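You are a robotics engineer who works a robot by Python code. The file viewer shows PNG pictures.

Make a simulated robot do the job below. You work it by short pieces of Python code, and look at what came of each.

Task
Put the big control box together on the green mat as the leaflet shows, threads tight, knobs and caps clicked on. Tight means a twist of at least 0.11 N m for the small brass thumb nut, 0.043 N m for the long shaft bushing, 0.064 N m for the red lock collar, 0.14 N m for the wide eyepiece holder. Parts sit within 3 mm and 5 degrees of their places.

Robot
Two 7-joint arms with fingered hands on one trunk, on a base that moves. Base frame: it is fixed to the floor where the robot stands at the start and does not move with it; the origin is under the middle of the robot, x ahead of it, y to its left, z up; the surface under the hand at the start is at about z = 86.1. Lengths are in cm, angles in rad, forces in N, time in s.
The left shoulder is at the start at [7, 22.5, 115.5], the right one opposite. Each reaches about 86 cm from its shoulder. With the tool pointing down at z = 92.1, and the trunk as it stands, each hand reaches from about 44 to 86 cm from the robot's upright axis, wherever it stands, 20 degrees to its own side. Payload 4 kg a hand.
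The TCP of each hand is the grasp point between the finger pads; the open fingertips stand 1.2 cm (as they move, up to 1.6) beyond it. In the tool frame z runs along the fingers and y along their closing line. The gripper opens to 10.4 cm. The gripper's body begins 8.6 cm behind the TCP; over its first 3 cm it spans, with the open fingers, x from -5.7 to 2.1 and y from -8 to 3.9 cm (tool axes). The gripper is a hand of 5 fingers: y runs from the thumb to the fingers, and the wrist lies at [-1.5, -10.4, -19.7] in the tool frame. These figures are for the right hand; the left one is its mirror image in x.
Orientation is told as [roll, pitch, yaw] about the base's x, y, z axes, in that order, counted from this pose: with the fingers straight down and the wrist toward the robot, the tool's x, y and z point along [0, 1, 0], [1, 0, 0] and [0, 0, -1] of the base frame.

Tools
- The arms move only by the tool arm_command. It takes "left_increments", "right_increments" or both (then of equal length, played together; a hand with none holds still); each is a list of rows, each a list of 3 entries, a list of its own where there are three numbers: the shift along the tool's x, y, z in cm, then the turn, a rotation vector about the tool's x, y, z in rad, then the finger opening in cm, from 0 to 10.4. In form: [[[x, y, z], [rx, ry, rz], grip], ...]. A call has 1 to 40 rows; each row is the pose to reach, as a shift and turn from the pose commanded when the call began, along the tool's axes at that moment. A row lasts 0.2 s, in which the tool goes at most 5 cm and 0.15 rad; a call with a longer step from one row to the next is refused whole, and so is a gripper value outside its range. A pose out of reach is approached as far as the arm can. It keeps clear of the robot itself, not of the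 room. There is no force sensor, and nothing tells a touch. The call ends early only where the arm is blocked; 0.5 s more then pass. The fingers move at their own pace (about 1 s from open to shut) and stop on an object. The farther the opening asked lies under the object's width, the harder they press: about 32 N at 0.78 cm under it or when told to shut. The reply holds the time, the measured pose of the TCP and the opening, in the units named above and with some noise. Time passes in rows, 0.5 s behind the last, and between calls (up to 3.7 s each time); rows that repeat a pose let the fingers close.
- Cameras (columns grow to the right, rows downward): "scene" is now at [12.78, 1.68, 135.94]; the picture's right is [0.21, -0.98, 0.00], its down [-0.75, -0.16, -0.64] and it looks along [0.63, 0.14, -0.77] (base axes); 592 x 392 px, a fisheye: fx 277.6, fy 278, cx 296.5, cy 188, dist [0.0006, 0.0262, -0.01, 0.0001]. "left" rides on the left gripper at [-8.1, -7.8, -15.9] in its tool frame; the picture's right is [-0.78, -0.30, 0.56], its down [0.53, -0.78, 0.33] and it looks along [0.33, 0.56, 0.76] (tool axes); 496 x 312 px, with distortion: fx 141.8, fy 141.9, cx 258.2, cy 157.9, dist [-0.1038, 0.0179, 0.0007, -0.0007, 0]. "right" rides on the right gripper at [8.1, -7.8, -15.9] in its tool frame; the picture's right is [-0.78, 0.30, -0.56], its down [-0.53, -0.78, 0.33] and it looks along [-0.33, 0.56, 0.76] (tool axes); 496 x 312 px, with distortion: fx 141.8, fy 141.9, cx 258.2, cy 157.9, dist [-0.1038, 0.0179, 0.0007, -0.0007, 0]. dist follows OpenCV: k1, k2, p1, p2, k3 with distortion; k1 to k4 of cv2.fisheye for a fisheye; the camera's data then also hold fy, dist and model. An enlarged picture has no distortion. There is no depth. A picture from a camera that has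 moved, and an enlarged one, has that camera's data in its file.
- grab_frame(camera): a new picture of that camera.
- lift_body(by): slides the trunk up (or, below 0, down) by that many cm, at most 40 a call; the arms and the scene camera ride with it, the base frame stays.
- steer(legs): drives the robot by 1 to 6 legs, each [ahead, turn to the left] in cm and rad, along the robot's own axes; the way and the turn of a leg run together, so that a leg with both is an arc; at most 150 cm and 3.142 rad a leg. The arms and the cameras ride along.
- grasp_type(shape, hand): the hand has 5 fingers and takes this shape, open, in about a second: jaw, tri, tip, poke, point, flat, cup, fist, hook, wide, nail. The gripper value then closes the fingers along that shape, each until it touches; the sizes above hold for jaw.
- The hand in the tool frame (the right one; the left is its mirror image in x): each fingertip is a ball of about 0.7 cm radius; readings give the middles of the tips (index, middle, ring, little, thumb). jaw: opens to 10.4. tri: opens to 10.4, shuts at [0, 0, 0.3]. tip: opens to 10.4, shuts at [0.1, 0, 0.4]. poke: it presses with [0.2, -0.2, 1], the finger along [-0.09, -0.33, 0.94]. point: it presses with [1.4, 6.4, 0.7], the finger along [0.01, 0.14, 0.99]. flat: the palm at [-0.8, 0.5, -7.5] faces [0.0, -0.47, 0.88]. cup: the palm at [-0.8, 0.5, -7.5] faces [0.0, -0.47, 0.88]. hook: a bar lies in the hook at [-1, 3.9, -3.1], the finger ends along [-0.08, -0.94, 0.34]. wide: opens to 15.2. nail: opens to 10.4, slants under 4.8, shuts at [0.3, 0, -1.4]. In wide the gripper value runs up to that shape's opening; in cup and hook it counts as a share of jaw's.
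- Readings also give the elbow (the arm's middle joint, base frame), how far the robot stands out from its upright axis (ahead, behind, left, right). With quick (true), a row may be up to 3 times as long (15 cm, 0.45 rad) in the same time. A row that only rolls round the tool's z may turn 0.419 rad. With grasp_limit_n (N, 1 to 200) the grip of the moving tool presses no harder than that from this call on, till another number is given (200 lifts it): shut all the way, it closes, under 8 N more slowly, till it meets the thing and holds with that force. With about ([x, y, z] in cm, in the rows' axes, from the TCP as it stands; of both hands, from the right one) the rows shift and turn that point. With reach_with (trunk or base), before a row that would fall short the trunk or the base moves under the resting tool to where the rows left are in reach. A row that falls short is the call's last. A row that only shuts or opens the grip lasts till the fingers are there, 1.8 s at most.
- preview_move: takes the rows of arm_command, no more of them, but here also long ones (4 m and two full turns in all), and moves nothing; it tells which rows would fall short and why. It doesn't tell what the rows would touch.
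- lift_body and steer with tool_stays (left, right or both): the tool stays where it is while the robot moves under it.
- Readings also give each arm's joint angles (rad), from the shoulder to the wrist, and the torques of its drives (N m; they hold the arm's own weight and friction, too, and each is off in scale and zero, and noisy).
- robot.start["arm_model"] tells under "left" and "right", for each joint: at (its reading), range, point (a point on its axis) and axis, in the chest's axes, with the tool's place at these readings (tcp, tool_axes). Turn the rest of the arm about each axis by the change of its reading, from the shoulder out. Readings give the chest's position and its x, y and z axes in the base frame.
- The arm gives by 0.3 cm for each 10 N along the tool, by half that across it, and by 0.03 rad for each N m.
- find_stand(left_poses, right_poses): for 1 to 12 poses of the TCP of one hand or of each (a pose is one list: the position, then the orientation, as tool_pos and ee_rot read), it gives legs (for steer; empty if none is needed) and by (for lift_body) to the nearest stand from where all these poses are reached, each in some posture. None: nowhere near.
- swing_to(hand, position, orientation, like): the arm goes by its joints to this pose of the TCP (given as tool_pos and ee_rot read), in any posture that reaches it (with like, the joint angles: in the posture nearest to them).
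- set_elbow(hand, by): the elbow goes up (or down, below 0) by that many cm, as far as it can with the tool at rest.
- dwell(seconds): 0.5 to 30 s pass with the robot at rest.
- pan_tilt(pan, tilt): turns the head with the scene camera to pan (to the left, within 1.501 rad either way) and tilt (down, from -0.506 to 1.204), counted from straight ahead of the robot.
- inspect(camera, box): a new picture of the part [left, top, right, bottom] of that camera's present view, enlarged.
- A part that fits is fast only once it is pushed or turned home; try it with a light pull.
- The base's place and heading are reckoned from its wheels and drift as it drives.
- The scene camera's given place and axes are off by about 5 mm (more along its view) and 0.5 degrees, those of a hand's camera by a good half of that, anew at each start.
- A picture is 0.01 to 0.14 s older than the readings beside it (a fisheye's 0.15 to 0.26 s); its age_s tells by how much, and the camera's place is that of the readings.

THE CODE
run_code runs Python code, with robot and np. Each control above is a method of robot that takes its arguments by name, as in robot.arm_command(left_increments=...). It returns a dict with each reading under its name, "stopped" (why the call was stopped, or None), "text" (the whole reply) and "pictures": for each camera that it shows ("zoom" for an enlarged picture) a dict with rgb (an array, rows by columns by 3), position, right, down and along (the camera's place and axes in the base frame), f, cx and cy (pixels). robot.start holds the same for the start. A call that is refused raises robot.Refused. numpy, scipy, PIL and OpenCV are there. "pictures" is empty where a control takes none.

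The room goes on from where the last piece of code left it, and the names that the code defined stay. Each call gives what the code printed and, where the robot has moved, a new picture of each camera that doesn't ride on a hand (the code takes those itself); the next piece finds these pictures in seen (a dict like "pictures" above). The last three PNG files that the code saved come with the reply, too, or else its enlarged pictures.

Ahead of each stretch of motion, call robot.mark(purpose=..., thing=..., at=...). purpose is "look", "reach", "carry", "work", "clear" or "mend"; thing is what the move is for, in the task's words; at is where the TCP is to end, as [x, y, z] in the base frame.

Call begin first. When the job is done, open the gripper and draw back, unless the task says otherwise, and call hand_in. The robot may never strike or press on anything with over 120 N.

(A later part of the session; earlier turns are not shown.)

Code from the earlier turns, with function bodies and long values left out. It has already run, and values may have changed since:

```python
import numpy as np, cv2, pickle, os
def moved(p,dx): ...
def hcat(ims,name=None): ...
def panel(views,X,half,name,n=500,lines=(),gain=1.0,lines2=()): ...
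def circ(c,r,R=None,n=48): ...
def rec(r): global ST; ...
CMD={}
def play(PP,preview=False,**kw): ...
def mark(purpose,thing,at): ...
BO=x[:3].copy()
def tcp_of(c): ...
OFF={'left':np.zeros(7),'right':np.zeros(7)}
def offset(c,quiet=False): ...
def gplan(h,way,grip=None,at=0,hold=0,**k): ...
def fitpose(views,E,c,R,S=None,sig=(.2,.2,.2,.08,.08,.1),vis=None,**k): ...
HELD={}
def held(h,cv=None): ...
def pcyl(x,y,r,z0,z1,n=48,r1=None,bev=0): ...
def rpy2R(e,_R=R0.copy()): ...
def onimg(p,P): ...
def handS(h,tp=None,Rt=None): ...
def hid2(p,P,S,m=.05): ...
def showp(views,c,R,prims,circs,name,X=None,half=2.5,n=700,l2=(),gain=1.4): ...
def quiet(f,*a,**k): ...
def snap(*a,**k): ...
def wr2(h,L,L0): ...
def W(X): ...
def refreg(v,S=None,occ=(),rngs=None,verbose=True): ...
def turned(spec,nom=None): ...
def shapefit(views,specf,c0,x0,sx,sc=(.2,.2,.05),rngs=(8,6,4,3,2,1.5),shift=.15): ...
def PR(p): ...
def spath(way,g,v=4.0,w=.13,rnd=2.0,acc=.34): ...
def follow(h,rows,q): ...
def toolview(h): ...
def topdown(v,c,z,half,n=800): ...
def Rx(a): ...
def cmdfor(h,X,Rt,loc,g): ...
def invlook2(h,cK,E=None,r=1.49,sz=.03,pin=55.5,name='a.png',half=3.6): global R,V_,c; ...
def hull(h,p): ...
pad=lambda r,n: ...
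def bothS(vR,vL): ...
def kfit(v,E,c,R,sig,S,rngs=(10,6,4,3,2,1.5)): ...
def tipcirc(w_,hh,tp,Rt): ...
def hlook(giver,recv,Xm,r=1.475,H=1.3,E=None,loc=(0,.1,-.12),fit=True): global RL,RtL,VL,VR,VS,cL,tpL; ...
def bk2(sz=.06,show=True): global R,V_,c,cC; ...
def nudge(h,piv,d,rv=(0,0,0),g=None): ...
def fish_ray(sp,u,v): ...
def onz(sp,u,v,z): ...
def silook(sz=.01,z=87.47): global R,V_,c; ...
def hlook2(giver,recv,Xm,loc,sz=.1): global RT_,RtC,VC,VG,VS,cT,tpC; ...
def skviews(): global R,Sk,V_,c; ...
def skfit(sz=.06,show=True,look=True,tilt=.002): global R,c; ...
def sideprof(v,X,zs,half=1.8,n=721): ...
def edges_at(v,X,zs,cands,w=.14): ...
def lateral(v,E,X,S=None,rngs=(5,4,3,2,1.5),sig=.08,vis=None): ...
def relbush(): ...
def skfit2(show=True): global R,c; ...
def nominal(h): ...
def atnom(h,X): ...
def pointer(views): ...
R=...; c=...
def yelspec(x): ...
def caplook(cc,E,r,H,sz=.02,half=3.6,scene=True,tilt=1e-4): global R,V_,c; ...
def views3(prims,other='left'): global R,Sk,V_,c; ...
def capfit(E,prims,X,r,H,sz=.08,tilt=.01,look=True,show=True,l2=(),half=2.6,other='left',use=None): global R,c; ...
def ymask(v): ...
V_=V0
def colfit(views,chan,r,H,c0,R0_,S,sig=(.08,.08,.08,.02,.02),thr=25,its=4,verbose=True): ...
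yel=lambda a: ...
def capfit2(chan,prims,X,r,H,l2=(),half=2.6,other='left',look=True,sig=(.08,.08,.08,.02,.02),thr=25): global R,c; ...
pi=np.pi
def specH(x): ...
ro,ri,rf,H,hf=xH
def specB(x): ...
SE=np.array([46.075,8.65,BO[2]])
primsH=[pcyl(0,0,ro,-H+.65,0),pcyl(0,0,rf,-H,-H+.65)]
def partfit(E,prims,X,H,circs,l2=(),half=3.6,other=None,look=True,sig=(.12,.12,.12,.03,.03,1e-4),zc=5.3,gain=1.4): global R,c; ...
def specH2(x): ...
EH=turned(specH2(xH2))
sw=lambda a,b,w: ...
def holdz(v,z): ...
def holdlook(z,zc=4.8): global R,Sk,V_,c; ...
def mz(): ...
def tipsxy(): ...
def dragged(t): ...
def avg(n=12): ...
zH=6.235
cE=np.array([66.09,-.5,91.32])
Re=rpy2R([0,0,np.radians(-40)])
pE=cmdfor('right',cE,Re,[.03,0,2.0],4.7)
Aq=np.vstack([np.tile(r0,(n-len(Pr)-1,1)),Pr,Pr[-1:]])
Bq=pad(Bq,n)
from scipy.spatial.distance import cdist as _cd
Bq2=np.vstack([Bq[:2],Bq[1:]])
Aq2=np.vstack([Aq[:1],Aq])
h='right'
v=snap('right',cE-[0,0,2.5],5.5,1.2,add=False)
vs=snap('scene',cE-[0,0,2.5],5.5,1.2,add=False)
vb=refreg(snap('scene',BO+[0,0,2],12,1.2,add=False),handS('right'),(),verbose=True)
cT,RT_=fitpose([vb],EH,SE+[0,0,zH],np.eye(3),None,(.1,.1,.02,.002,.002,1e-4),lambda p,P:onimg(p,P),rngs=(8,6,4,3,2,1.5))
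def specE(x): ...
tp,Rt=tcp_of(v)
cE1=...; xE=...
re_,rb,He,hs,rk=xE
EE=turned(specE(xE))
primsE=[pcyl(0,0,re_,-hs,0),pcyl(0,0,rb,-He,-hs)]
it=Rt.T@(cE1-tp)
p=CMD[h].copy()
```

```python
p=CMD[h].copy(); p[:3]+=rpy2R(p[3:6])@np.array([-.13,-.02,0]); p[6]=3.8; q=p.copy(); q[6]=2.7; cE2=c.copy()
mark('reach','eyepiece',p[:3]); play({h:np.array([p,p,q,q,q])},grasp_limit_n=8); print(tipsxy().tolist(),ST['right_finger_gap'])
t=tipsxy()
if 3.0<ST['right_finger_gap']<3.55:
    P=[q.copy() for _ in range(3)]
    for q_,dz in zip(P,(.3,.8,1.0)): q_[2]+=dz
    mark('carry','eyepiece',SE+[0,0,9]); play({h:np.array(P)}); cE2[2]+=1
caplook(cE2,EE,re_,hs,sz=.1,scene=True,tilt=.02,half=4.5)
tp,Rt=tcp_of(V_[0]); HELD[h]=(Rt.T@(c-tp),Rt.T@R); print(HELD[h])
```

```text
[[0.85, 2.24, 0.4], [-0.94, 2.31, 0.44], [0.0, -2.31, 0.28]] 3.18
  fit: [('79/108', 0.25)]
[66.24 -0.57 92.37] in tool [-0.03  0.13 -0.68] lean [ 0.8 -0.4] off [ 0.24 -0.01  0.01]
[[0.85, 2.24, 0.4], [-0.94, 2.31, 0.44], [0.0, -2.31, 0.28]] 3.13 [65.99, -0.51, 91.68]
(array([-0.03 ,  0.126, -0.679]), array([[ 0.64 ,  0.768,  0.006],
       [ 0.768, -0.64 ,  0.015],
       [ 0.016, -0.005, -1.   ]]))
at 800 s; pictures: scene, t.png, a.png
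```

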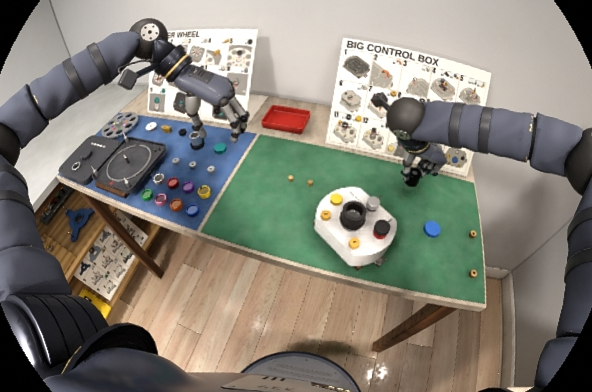

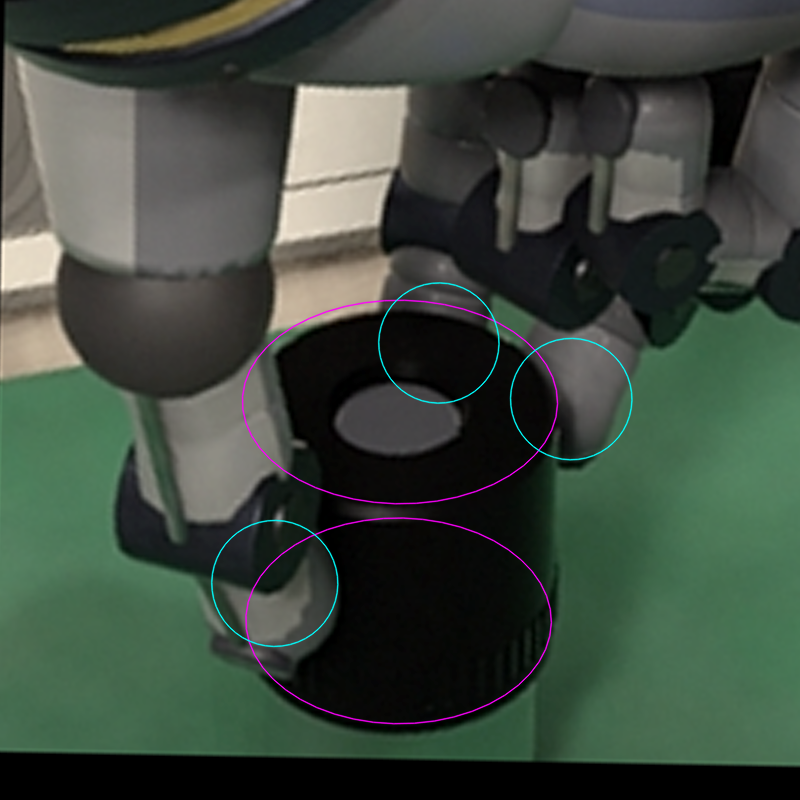

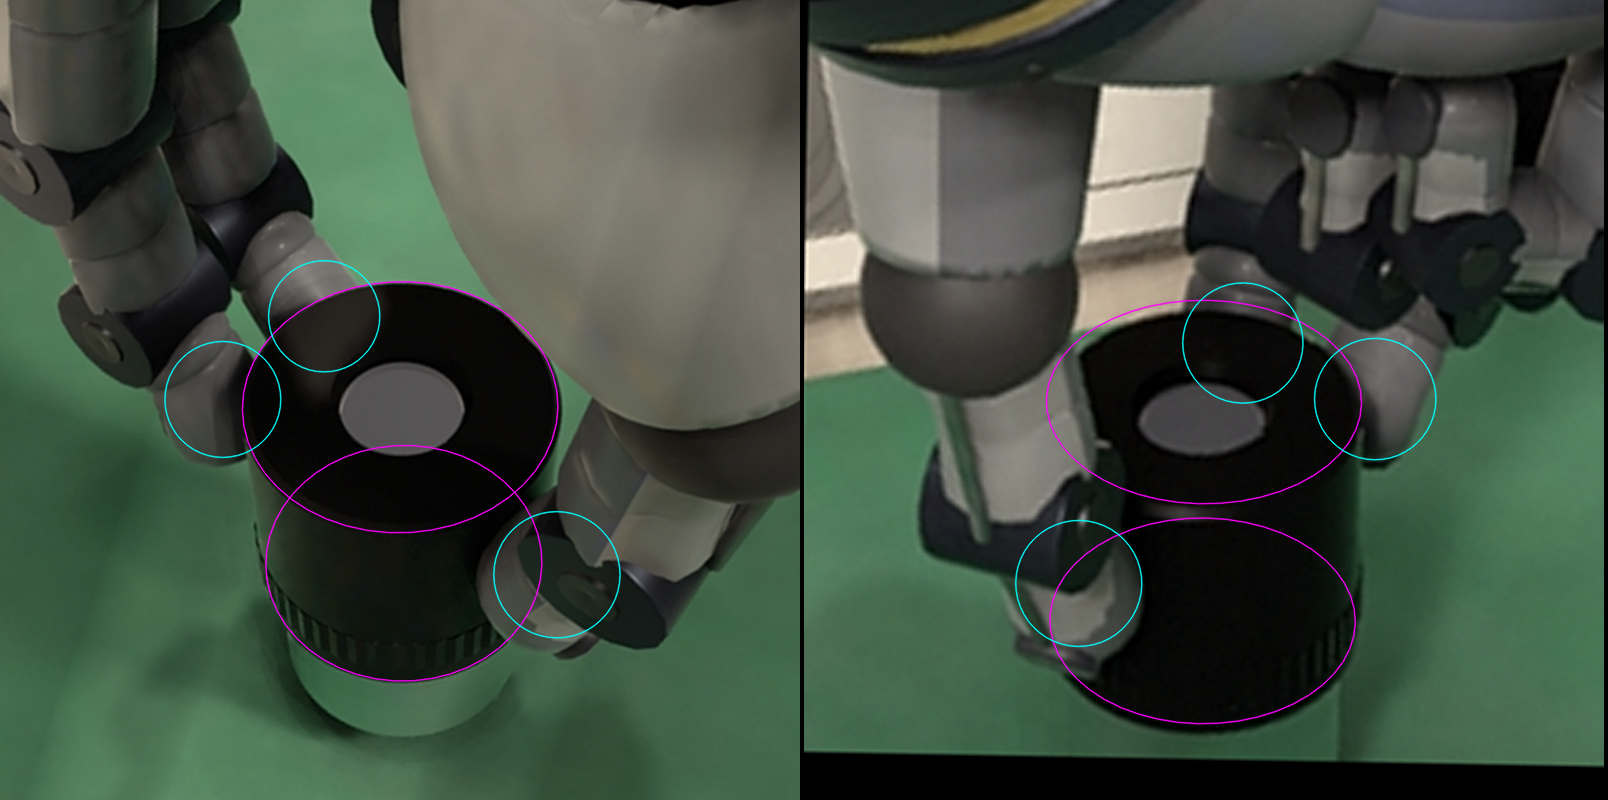

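```python
SE2=SE+[-.007,-.009,0]; locE=HELD[h][0].copy(); p0=CMD[h].copy(); OFF[h][:3]=[.05,-.14,0]
pe=cmdfor(h,SE2+[0,0,zH+.65+He],Re,locE,p0[6])
way=[PR(p0),(np.r_[p0[0]-2,p0[1]+.9,98.5],Re),(np.array([56,4.2,103.4]),Re),(pe[:3]+[1.2,-.55,1.6],Re),(pe[:3]+[0,0,.7],Re),PR(pe)]
P=spath(way,p0[6],v=2.6,rnd=1.4); P=np.vstack([P,P[-1:],P[-1:]]); print(P[:,:3].round(1).tolist())
print(round(_cd(hull('left',CMD['left']),hull('right',pe)).min(),1)); print(play({h:P},preview=True))
mark('carry','eyepiece',pe[:3]); play({h:P})
L2H=[circ(SE2+[0,0,zH],ro),circ(SE2+[0,0,zH],ri)]
try: partfit(EE,primsE,SE2,He,[(0,re_)],l2=L2H,half=4.6,zc=8.5,other='left')
except Exception as e:
    print(e); partfit(EE,primsE,SE2,He,[(0,re_)],l2=L2H,half=4.6,zc=8.5)
s0=dict(ST)
```

```text
[[65.7, -0.3, 92.5], [65.2, -0.1, 94.0], [64.6, 0.2, 96.4], [63.6, 0.6, 98.4], [61.9, 1.4, 99.8], [59.9, 2.3, 101.0], [58.0, 3.2, 102.1], [56.1, 4.2, 103.1], [53.9, 5.2, 103.4], [51.7, 6.2, 103.3], [49.5, 7.2, 103.3], [47.4, 8.2, 103.0], [46.2, 8.8, 102.4], [45.9, 8.9, 101.7], [45.9, 8.9, 101.7], [45.9, 8.9, 101.7]]
7.2
every row is in reach
right fingertips at the last pose, as now bent (base frame): [[48.2, 8.1, 101.3], [47.1, 6.7, 101.3], [44.0, 7.3, 108.2], [43.1, 6.4, 108.7], [44.2, 10.3, 101.4]]
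  fit: [('58/110', 0.44), ('70/114', 0.39), ('73/105', 0.26)]
pred [ 0.07 -0.12 12.18] top [ 0.022 -0.101 12.154] bottom [ 0.041 -0.128  6.815] lean [-0.2  0.3] in tool [-0.05  0.08 -0.65] off [ 0.12 -0.26 -0.04]
at 803 s; pictures: scene
```

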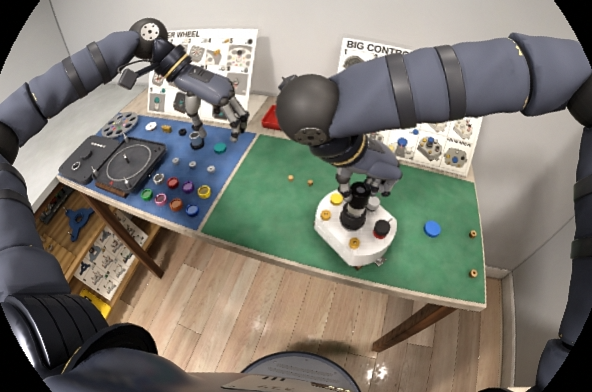

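View /workdir/runs/start0/a.png

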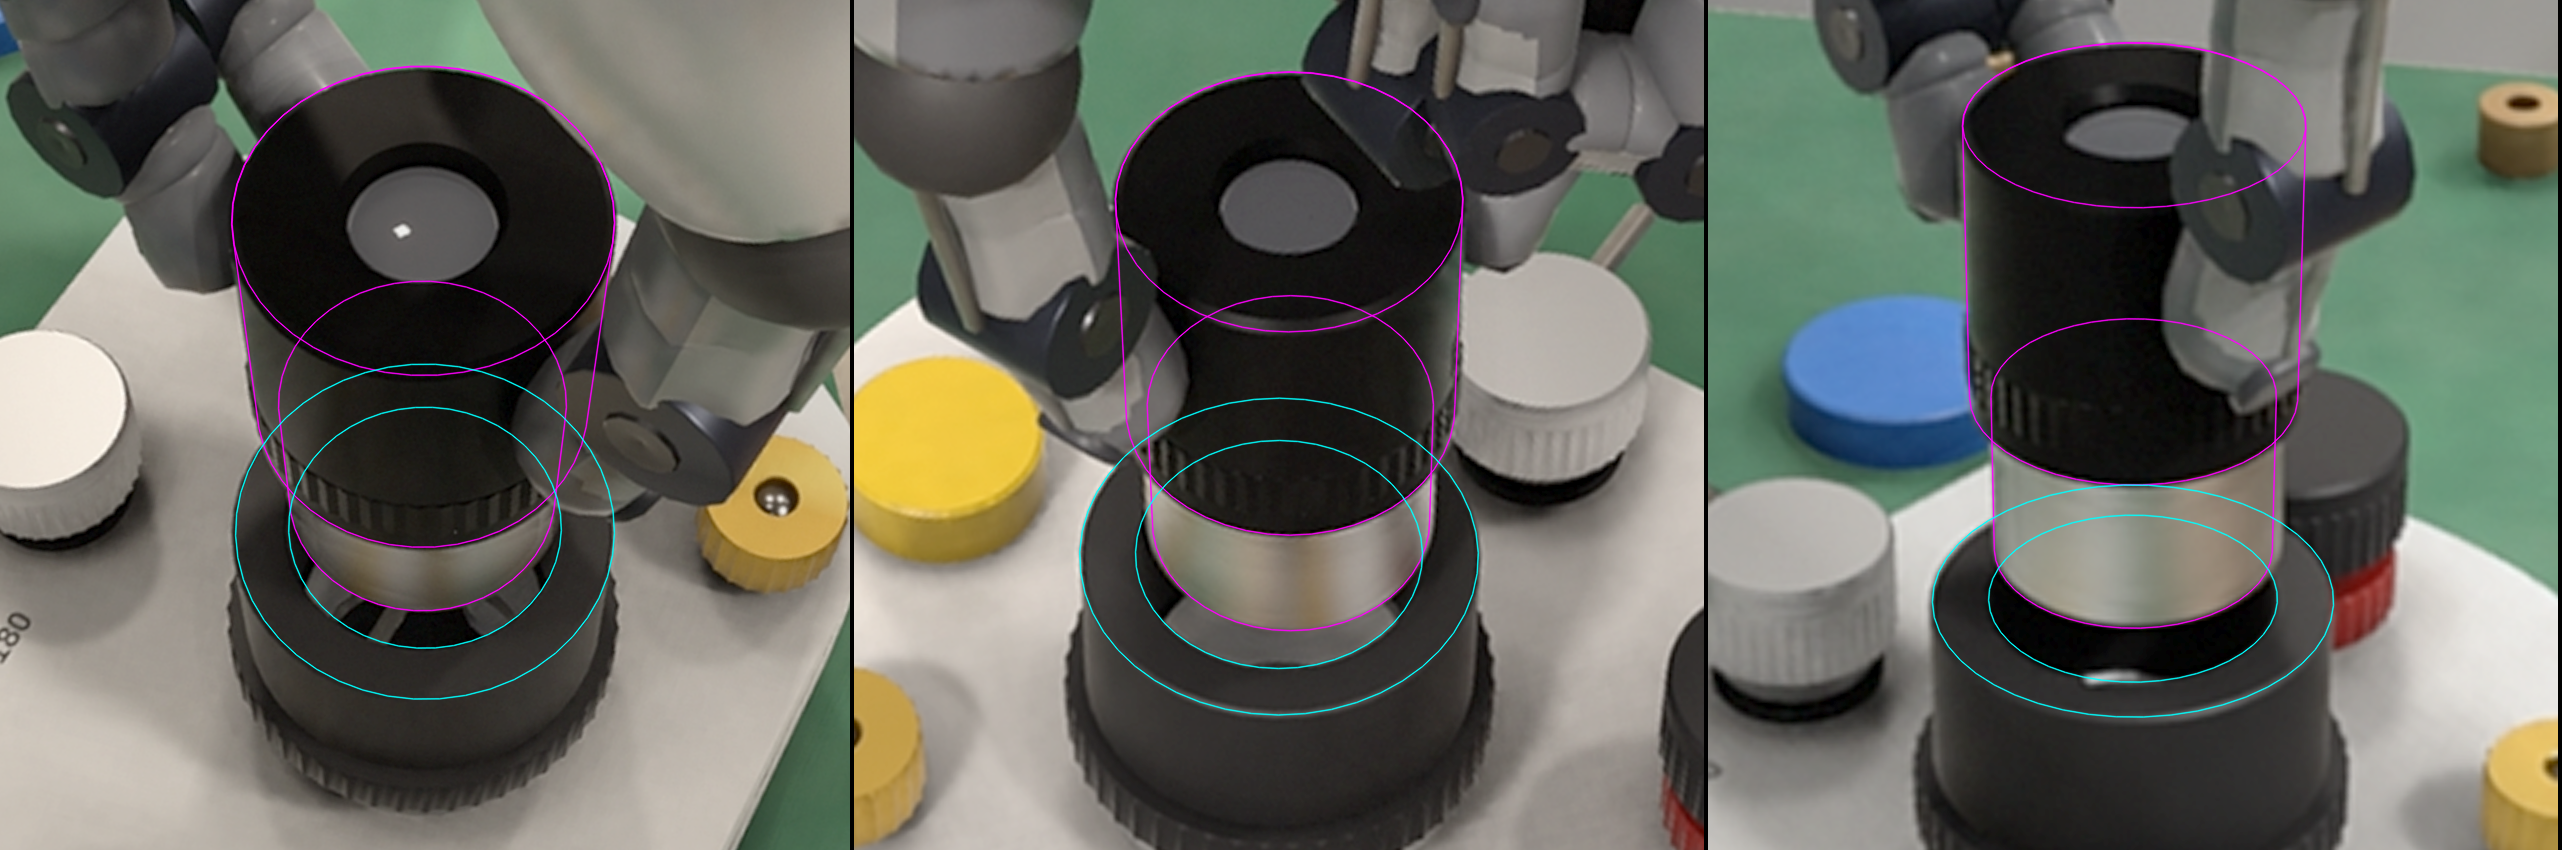

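```python
def EHtop(p,c_,R_):
    return turned(([(-.02,ro,-pi*.62,-pi*.45),(-.02,ro,pi*.45,pi*.62),(0,ri,-pi*.5,pi*.5),(-H,rf,-pi*.42,pi*.42)],[(ro,-2.0,-.2)]))(p,c_,R_)
def reg_on(views,E,X,occ_c,occ_r):
    out=[]
    for w_ in views:
        c_,_=quiet(fitpose,[w_],E,X,np.eye(3),None,(.05,.05,.002,1e-4,1e-4,1e-4),lambda p,P:~hid2(p,P,Sk)&onimg(p,P),rngs=(4,3,2,1.5)); print('  ',w_['cam'],(c_-X).round(3),end='')
        out.append(moved(w_,np.r_[X-c_,0,0,0]))
    print(); return out
Vh=reg_on(V_,EHtop,SE2+[0,0,zH],None,None)
c2,xE2=shapefit(Vh,lambda x:([(-.04,x[0],pi*.55,pi*1.45),(-x[3],x[4],-pi*.40,pi*.40),(-x[2],x[1],-pi*.42,pi*.42)],[(x[0],-2.3,-.2),(x[1],-5.1,-4.0)]),c,np.array([1.78,1.585,5.27,3.3,1.79]),np.array([.03,.03,.1,.1,.03]),sc=(.05,.05,.05),shift=.02)
print((c2-SE2).round(3))
re_,rb,He,hs,rk=xE2; EE=turned(([(-.04,re_,pi*.55,pi*1.45),(-hs,rk,-pi*.40,pi*.40),(-He,rb,-pi*.42,pi*.42)],[(re_,-2.3,-.2),(rb,-5.1,-4.0)])); primsE=[pcyl(0,0,re_,-hs,0),pcyl(0,0,rb,-He,-hs)]
def eyefit(look=True,zc=7.2,half=3.0):
    global c,R,V_
    if look: views3(primsE,'left')
    V_=reg_on(V_,EHtop,SE2+[0,0,zH],None,None); c,R=held(h,V_[0]); pr=c-SE2
    top=SE2[2]+zH
    vis=lambda p,P:~hid2(p,P,Sk)&onimg(p,P)&(P[:,2]>top+.03)
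    c,R=fitpose(V_,EE,c,R,None,(.1,.1,.1,.02,.02,1e-4),vis,rngs=(8,6,4,3,2,1.5)); tp,Rt=tcp_of(V_[0]); HELD[h]=(Rt.T@(c-tp),Rt.T@R)
    print('pred',pr.round(2),'top',(c-SE2).round(3),'bottom',(c-He*R[:,2]-SE2).round(3),'shoulder z %.2f'%(c[2]-hs-top),'lean',np.degrees(R[:2,2]).round(1),'in tool',(Rt.T@(c-tp)).round(2),'off',OFF[h][:3].round(2))
    showp(V_,c,R,primsE,[(0,re_)],'a.png',SE2+[0,0,zc],half,n=640,gain=1.4,l2=L2H)
eyefit(look=False)
```

```text
right [0.035 0.02  0.   ]   scene [-0.001 -0.01  -0.   ]   left [ 0.012  0.004 -0.   ]
  fit: [('80/141', 0.38), ('96/141', 0.24), ('102/141', 0.4)]
[ 46.059   8.538 102.283   1.787   1.6     5.215   3.281   1.797   0.016  -0.009  -0.001  -0.032   0.041   0.001]
[-0.009 -0.103 12.165]
   right [0.035 0.02  0.   ]   scene [-0.001 -0.01  -0.   ]   left [ 0.012  0.004 -0.   ]
  fit: [('83/114', 0.31), ('77/121', 0.38), ('72/112', 0.48)]
pred [ 0.03 -0.14 12.18] top [ 0.004 -0.083 12.165] bottom [-0.034 -0.131  6.95 ] shoulder z 2.65 lean [0.4 0.5] in tool [-0.01  0.07 -0.66] off [ 0.12 -0.26 -0.04]
at 803 s; pictures: a.png
```

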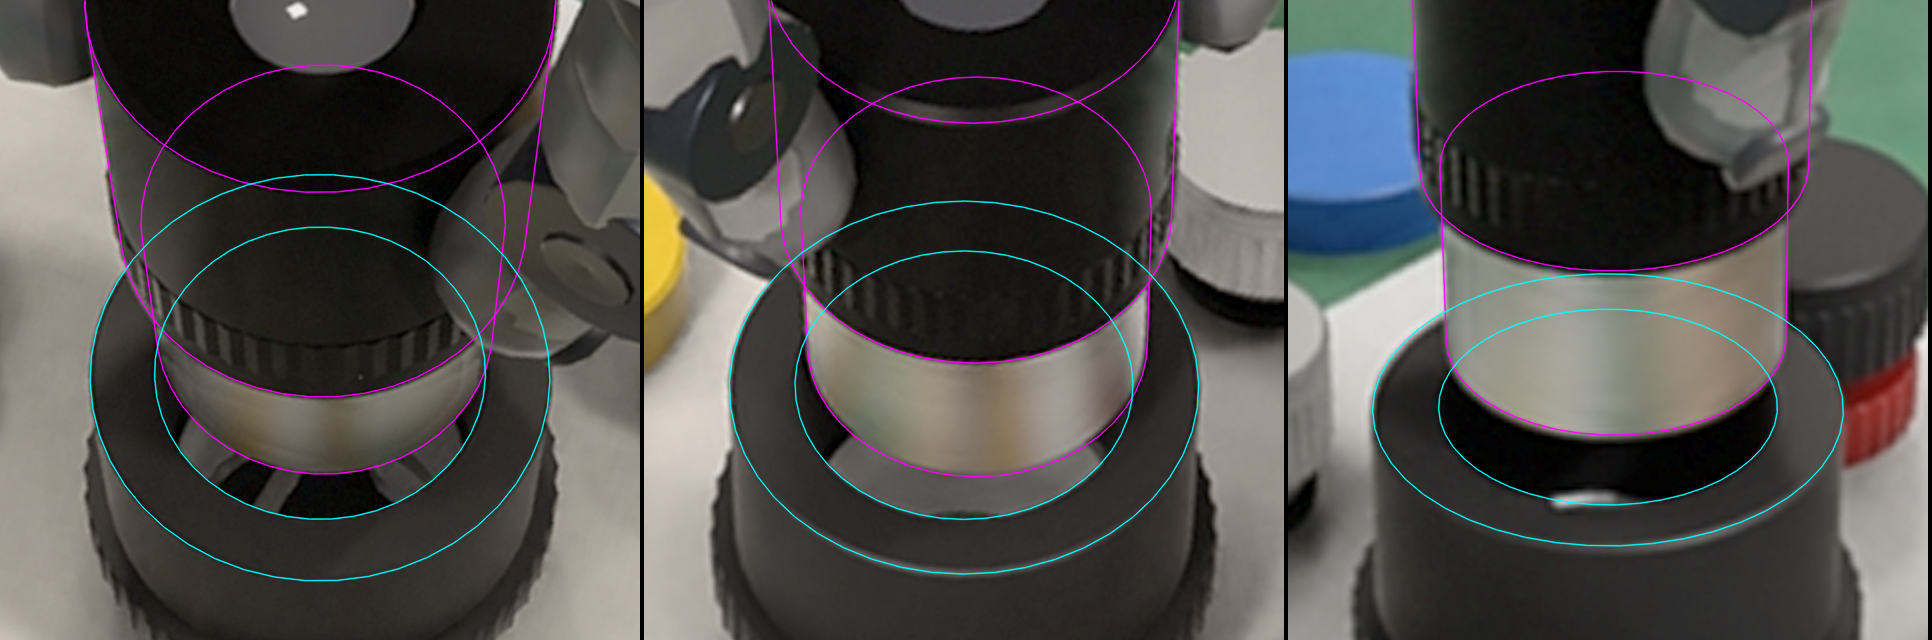

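```python
p=nudge(h,c-He*R[:,2],[.02,.13,-.5],(.3,-.25,0)); mark('carry','eyepiece',p[:3]); a0=CMD[h].copy()
play({h:np.array([a0+(p-a0)*f for f in (.5,1,1,1)])}); s0=dict(ST)
eyefit()
```

```text
right [0.005 0.015 0.   ]   scene [ 0.001 -0.014 -0.   ]   left [ 0.014  0.004 -0.   ]
  fit: [('65/113', 0.53), ('70/118', 0.37), ('86/112', 0.25)]
pred [ 0.04  0.08 11.77] top [ 0.038  0.014 11.717] bottom [0.017 0.031 6.502] shoulder z 2.20 lean [ 0.2 -0.2] in tool [-0.05  0.11 -0.6 ] off [ 0.13 -0.21  0.07]
at 804 s; pictures: scene, a.png
```

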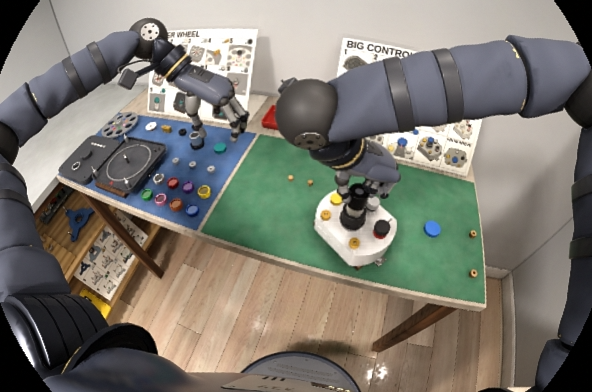

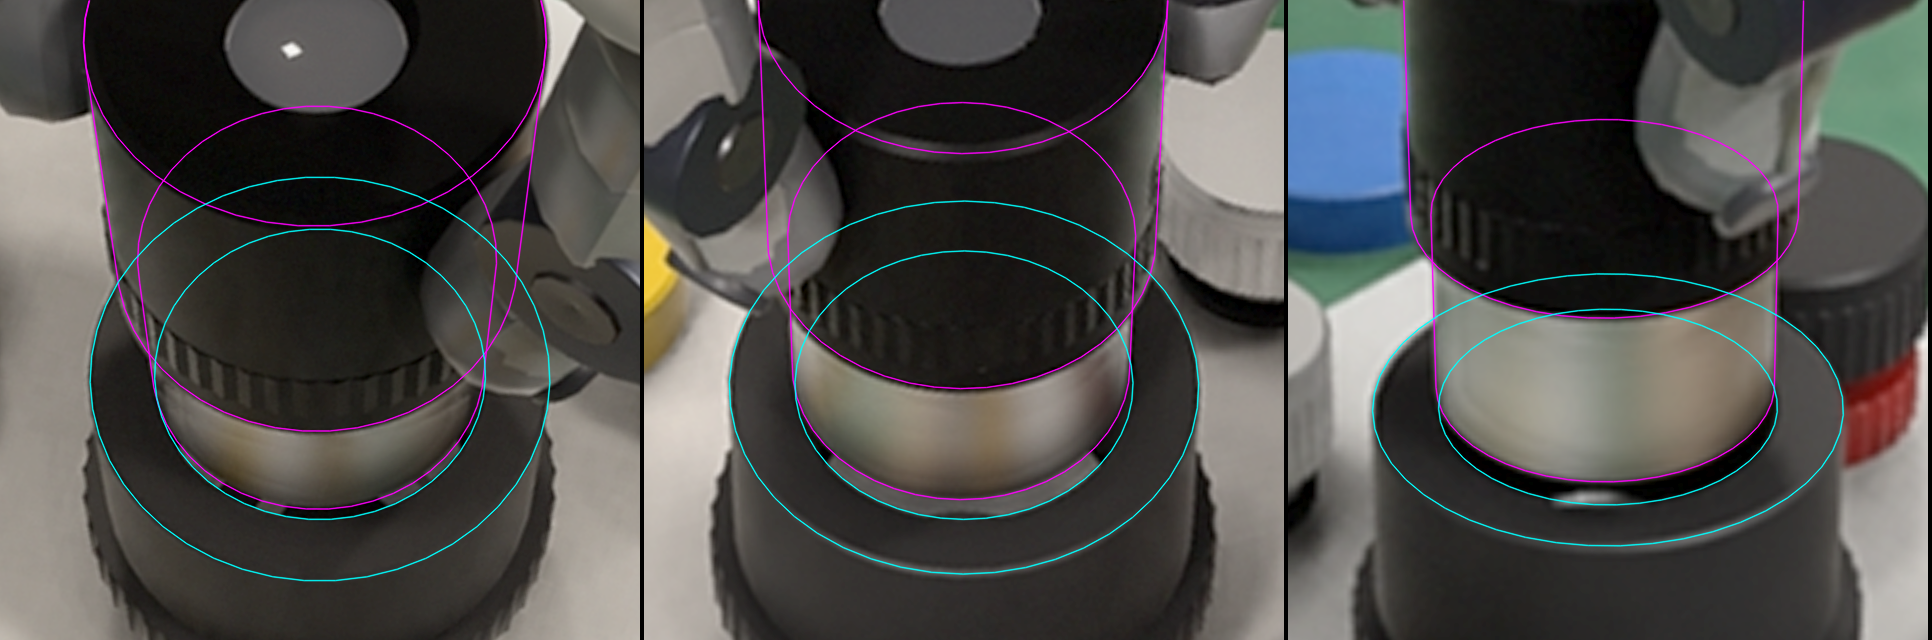

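```python
p=nudge(h,c-He*R[:,2],[-.02,-.025,-.42]); mark('carry','eyepiece',p[:3]); a0=CMD[h].copy()
play({h:np.array([a0+(p-a0)*f for f in (.5,.8,1,1,1)])}); wr2(h,ST,s0)
eyefit(); print(tipsxy().tolist())
```

```text
F tool [-0.2 -0.1  2.7] Mz 0.046 +- 0.064 res [-0.2 -1.6 -0.3 -1.7  0.3  0.2 -0.3]
   right [0.016 0.029 0.   ]   scene [ 0.004 -0.011  0.   ]   left [ 0.009  0.004 -0.   ]
  fit: [('60/87', 0.25), ('59/95', 0.24), ('65/85', 0.42)]
pred [-0.05  0.02 11.38] top [-0.057  0.041 11.462] bottom [-0.073  0.057  6.248] shoulder z 1.95 lean [ 0.2 -0.2] in tool [-0.04  0.09 -0.69] off [ 0.07 -0.16  0.15]
[[0.79, 2.16, 0.36], [-0.92, 2.25, 0.4], [0.0, -2.31, 0.28]]
at 805 s; pictures: scene, a.png
```

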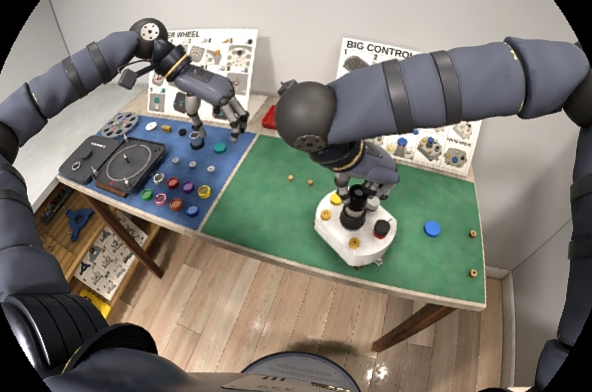

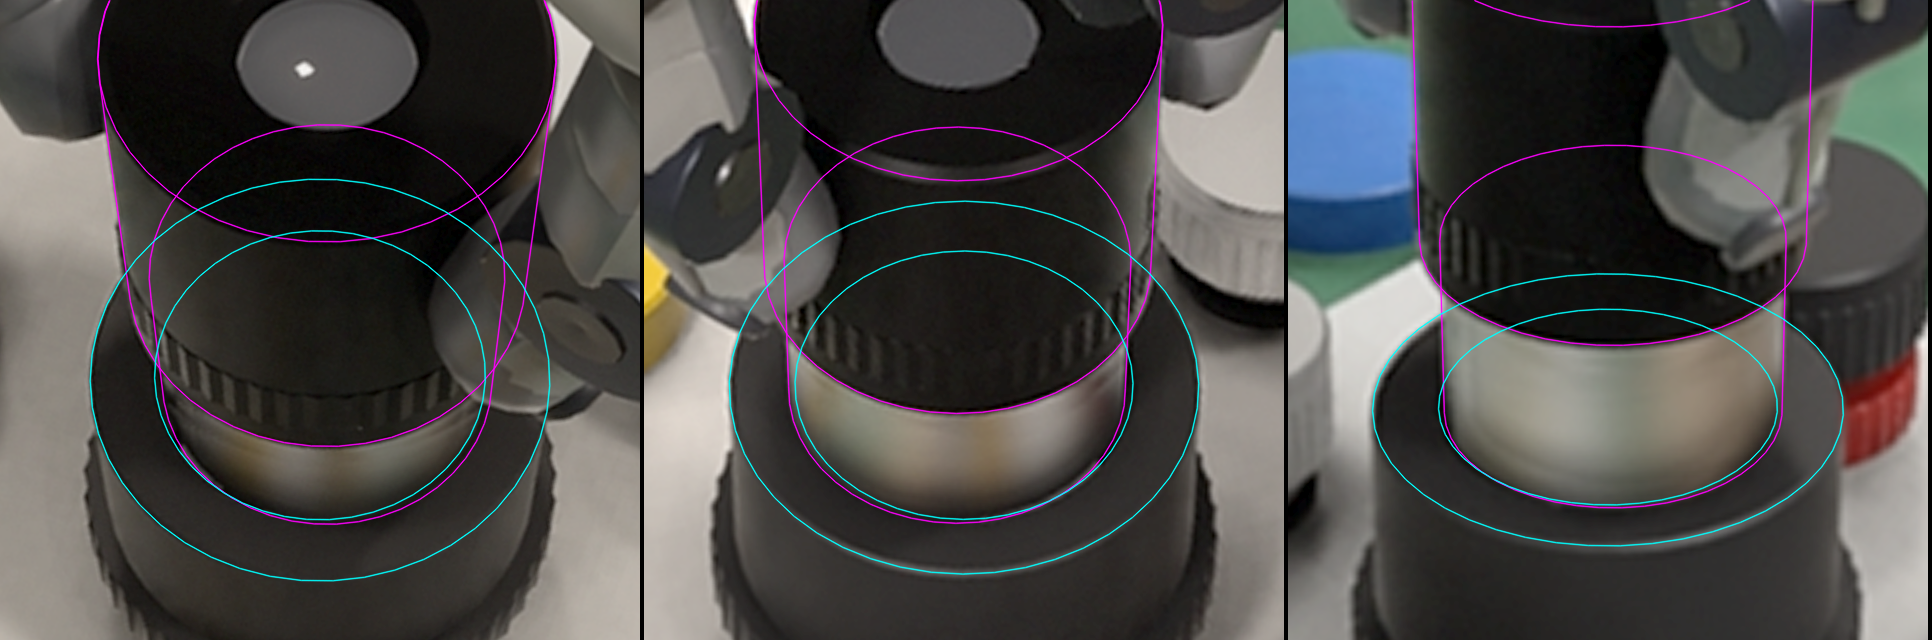

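```python
p=nudge(h,c-He*R[:,2],[.09,-.07,0.0]); mark('carry','eyepiece',p[:3]); a0=CMD[h].copy()
play({h:np.array([a0+(p-a0)*f for f in (.5,1,1,1)])}); wr2(h,ST,s0)
eyefit(); print(tipsxy().tolist())
```

```text
F tool [-0.2  0.5  3. ] Mz 0.036 +- 0.064 res [ 0.5 -0.8 -0.3 -0.5  0.1  0.  -0.1]
   right [0.017 0.026 0.   ]   scene [ 0.001 -0.012  0.   ]   left [ 0.009  0.002 -0.   ]
  fit: [('69/90', 0.25), ('62/95', 0.28), ('75/87', 0.29)]
pred [-0.01  0.01 11.44] top [-0.008  0.002 11.451] bottom [-0.074  0.05   6.237] shoulder z 1.93 lean [ 0.7 -0.5] in tool [-0.04  0.1  -0.69] off [ 0.02 -0.13  0.13]
[[0.79, 2.16, 0.36], [-0.92, 2.25, 0.4], [0.0, -2.31, 0.28]]
at 806 s; pictures: scene, a.png
```

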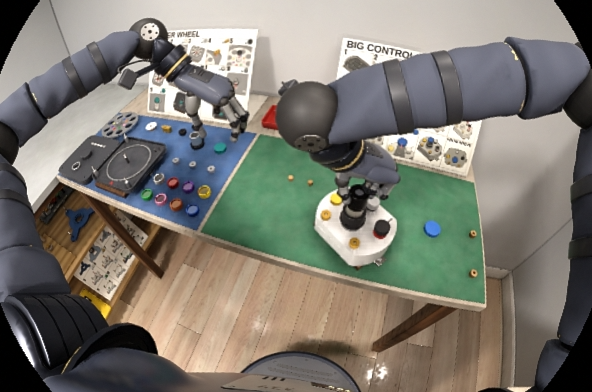

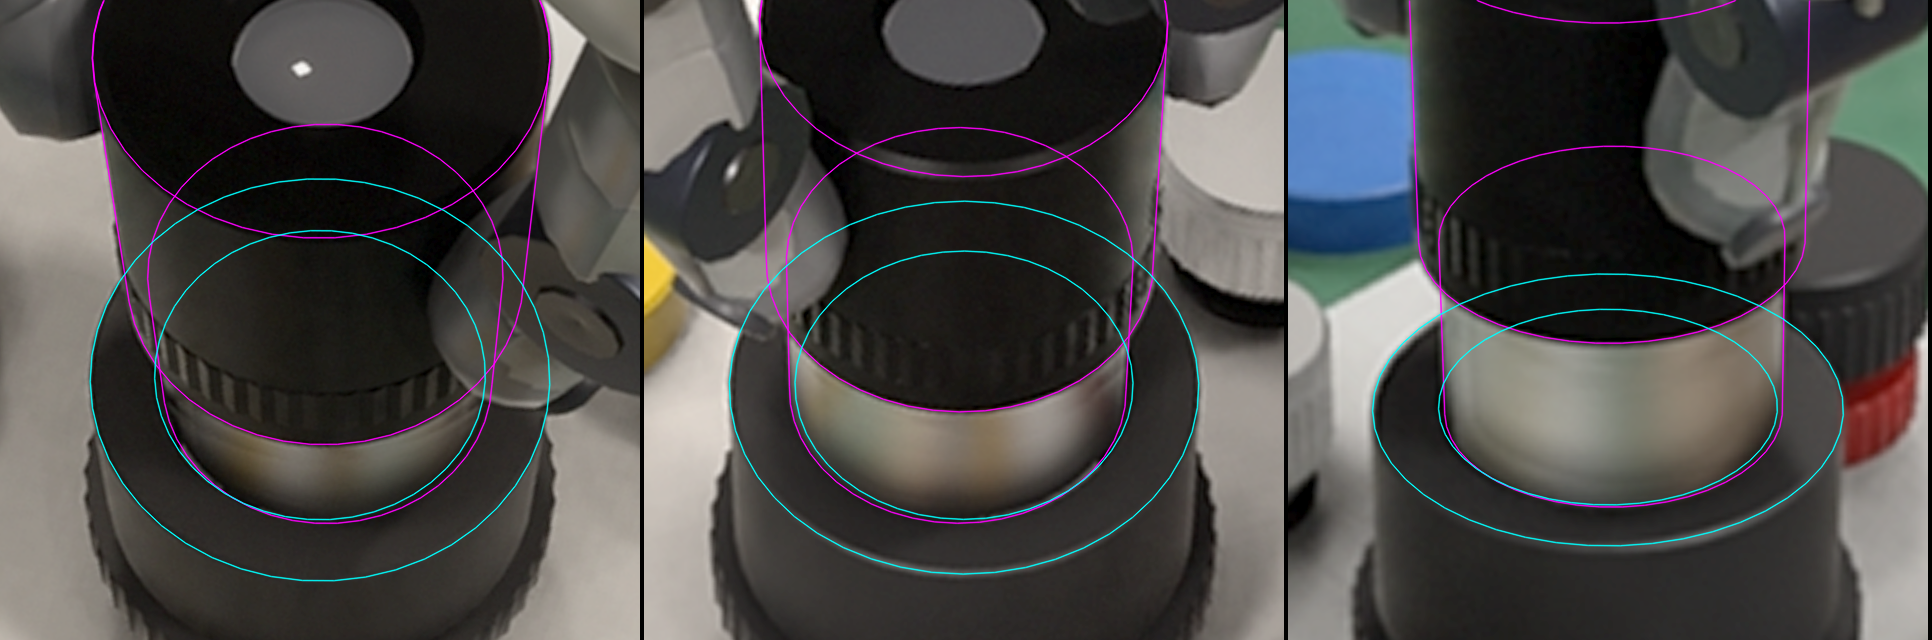

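```python
p=nudge(h,c-He*R[:,2],[.01,-.01,0.08]); mark('carry','eyepiece',p[:3])
play({h:np.array([p,p,p])}); wr2(h,ST,s0)
eyefit(); print(tipsxy().tolist())
```

```text
F tool [0.3 0.5 2.5] Mz 0.036 +- 0.064 res [-0.2 -0.2 -0.1 -1.4  0.4  0.  -0.3]
   right [-0.006  0.02   0.   ]   scene [ 0.002 -0.014  0.   ]   left [0.013 0.    0.   ]
  fit: [('79/117', 0.39), ('59/117', 0.56), ('96/113', 0.38)]
pred [ 0.07  0.04 11.51] top [ 0.032  0.007 11.455] bottom [-0.01   0.049  6.241] shoulder z 1.94 lean [ 0.5 -0.5] in tool [-0.09  0.09 -0.64] off [ 0.07 -0.08  0.11]
[[0.79, 2.16, 0.36], [-0.92, 2.25, 0.4], [-0.08, -2.34, 0.32]]
at 807 s; pictures: scene, a.png
```

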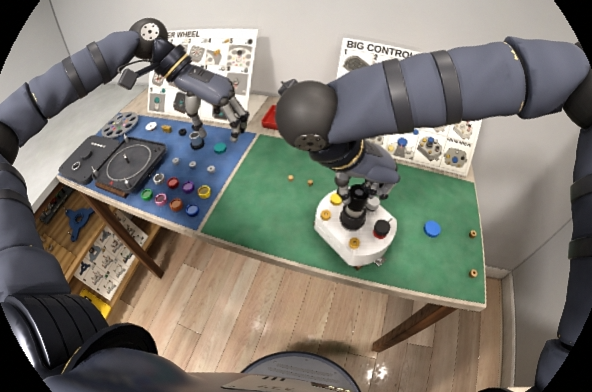

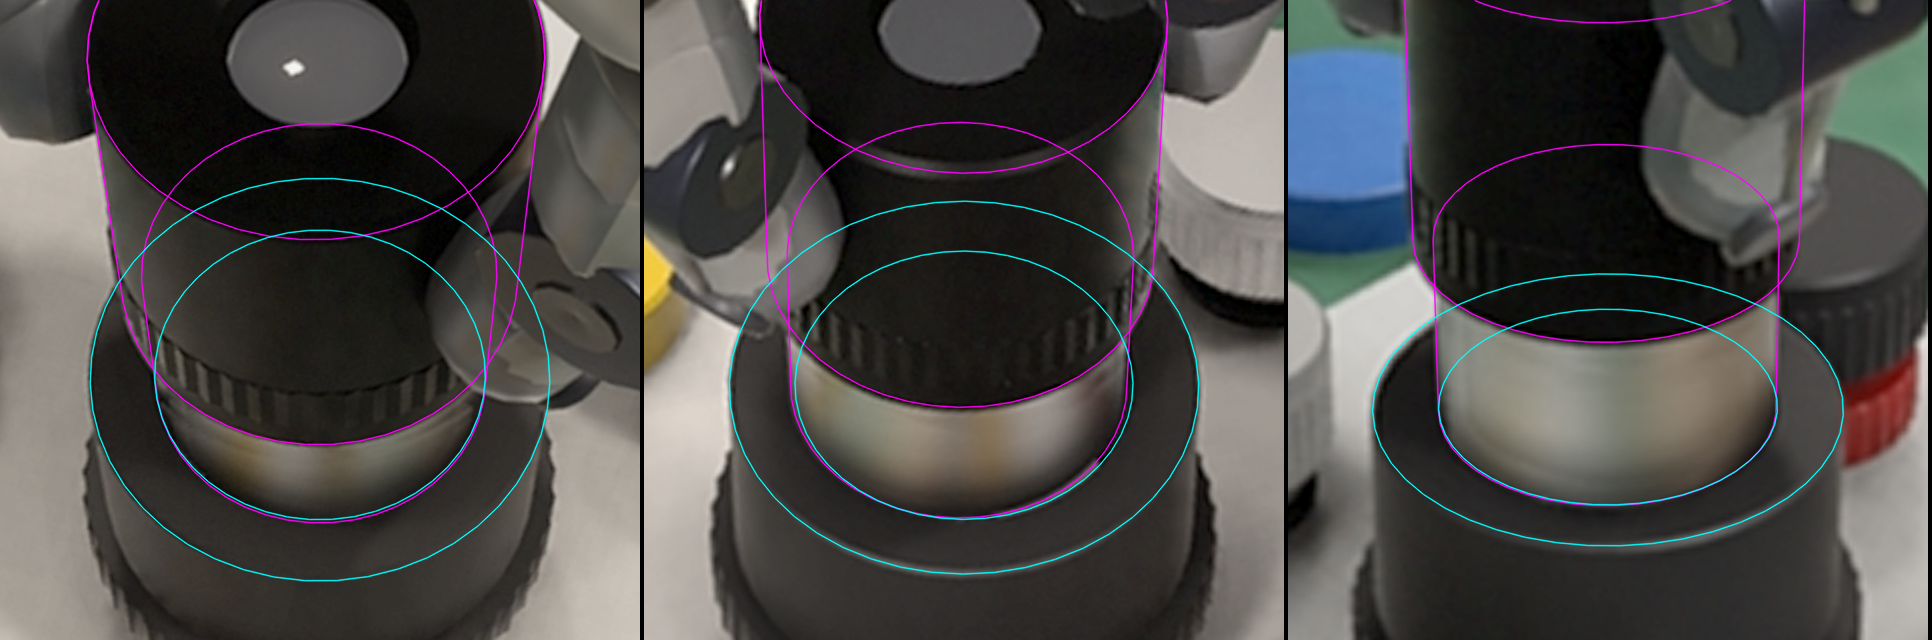

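```python
p=nudge(h,c-He*R[:,2],[0,-.09,0.015]); mark('carry','eyepiece',p[:3])
play({h:np.array([p,p,p])}); wr2(h,ST,s0)
eyefit(); print(tipsxy().tolist())
```

```text
F tool [-0.2  0.8  1.5] Mz 0.023 +- 0.064 res [-0.6 -1.2 -0.2 -2.4  0.6  0.2 -0.4]
   right [0.012 0.015 0.   ]   scene [ 0.004 -0.014  0.   ]   left [ 0.012 -0.002  0.   ]
  fit: [('64/90', 0.35), ('68/94', 0.43), ('53/88', 0.56)]
pred [ 0.04 -0.14 11.36] top [ 0.028 -0.05  11.427] bottom [ 0.047 -0.036  6.212] shoulder z 1.91 lean [-0.2 -0.2] in tool [-0.03  0.03 -0.7 ] off [ 0.09 -0.14  0.  ]
[[0.79, 2.16, 0.36], [-0.92, 2.25, 0.4], [-0.08, -2.34, 0.32]]
at 807 s; pictures: scene, a.png
```

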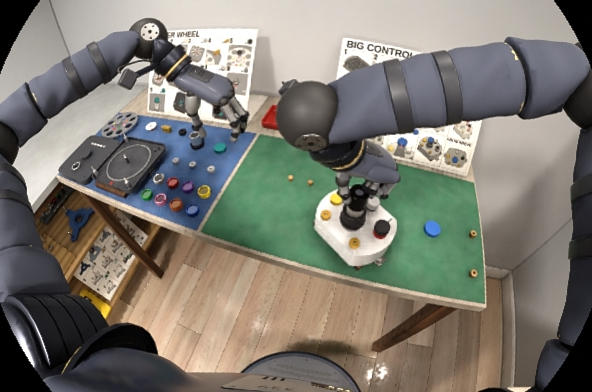

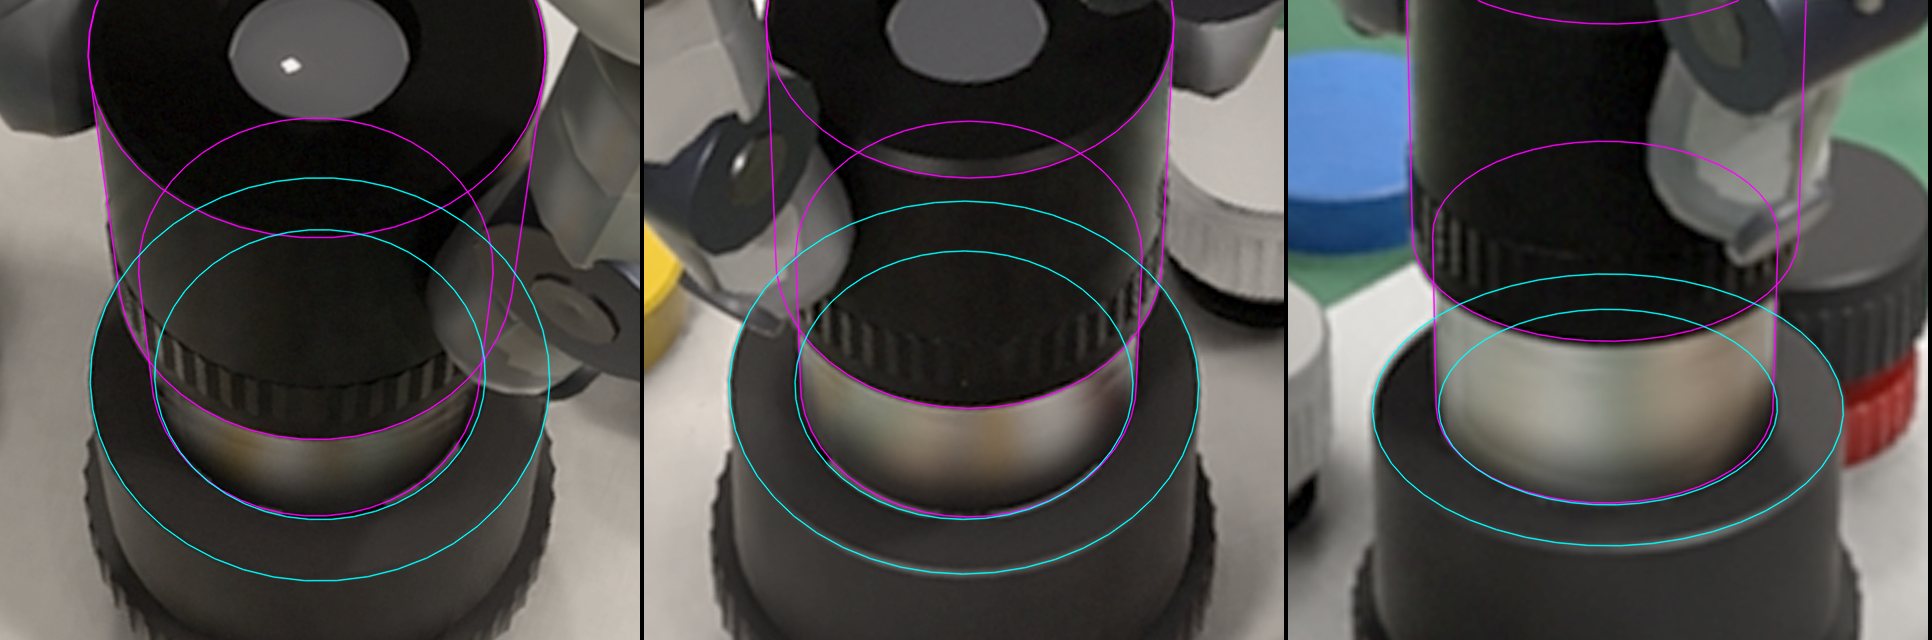

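```python
p=nudge(h,c-He*R[:,2],[0,0,-.2]); mark('carry','eyepiece',p[:3]); a0=CMD[h].copy()
play({h:np.array([a0+(p-a0)*f for f in (.5,1,1,1)])}); wr2(h,ST,s0)
eyefit(); print(tipsxy().tolist())
```

```text
F tool [0.1 0.6 0.7] Mz 0.015 +- 0.064 res [ 0.4  0.1 -0.2 -0.7  0.3 -0.1 -0.2]
   right [0.009 0.021 0.   ]   scene [ 0.001 -0.015 -0.   ]   left [ 0.011 -0.    -0.   ]
  fit: [('63/87', 0.22), ('60/92', 0.27), ('68/87', 0.45)]
pred [ 0.05 -0.07 11.28] top [ 0.081 -0.091 11.205] bottom [ 0.04  -0.021  5.991] shoulder z 1.69 lean [ 0.5 -0.8] in tool [-0.03  0.06 -0.63] off [ 0.12 -0.16  0.06]
[[0.79, 2.16, 0.36], [-0.92, 2.25, 0.4], [0.02, -2.27, 0.32]]
at 809 s; pictures: scene, a.png
```

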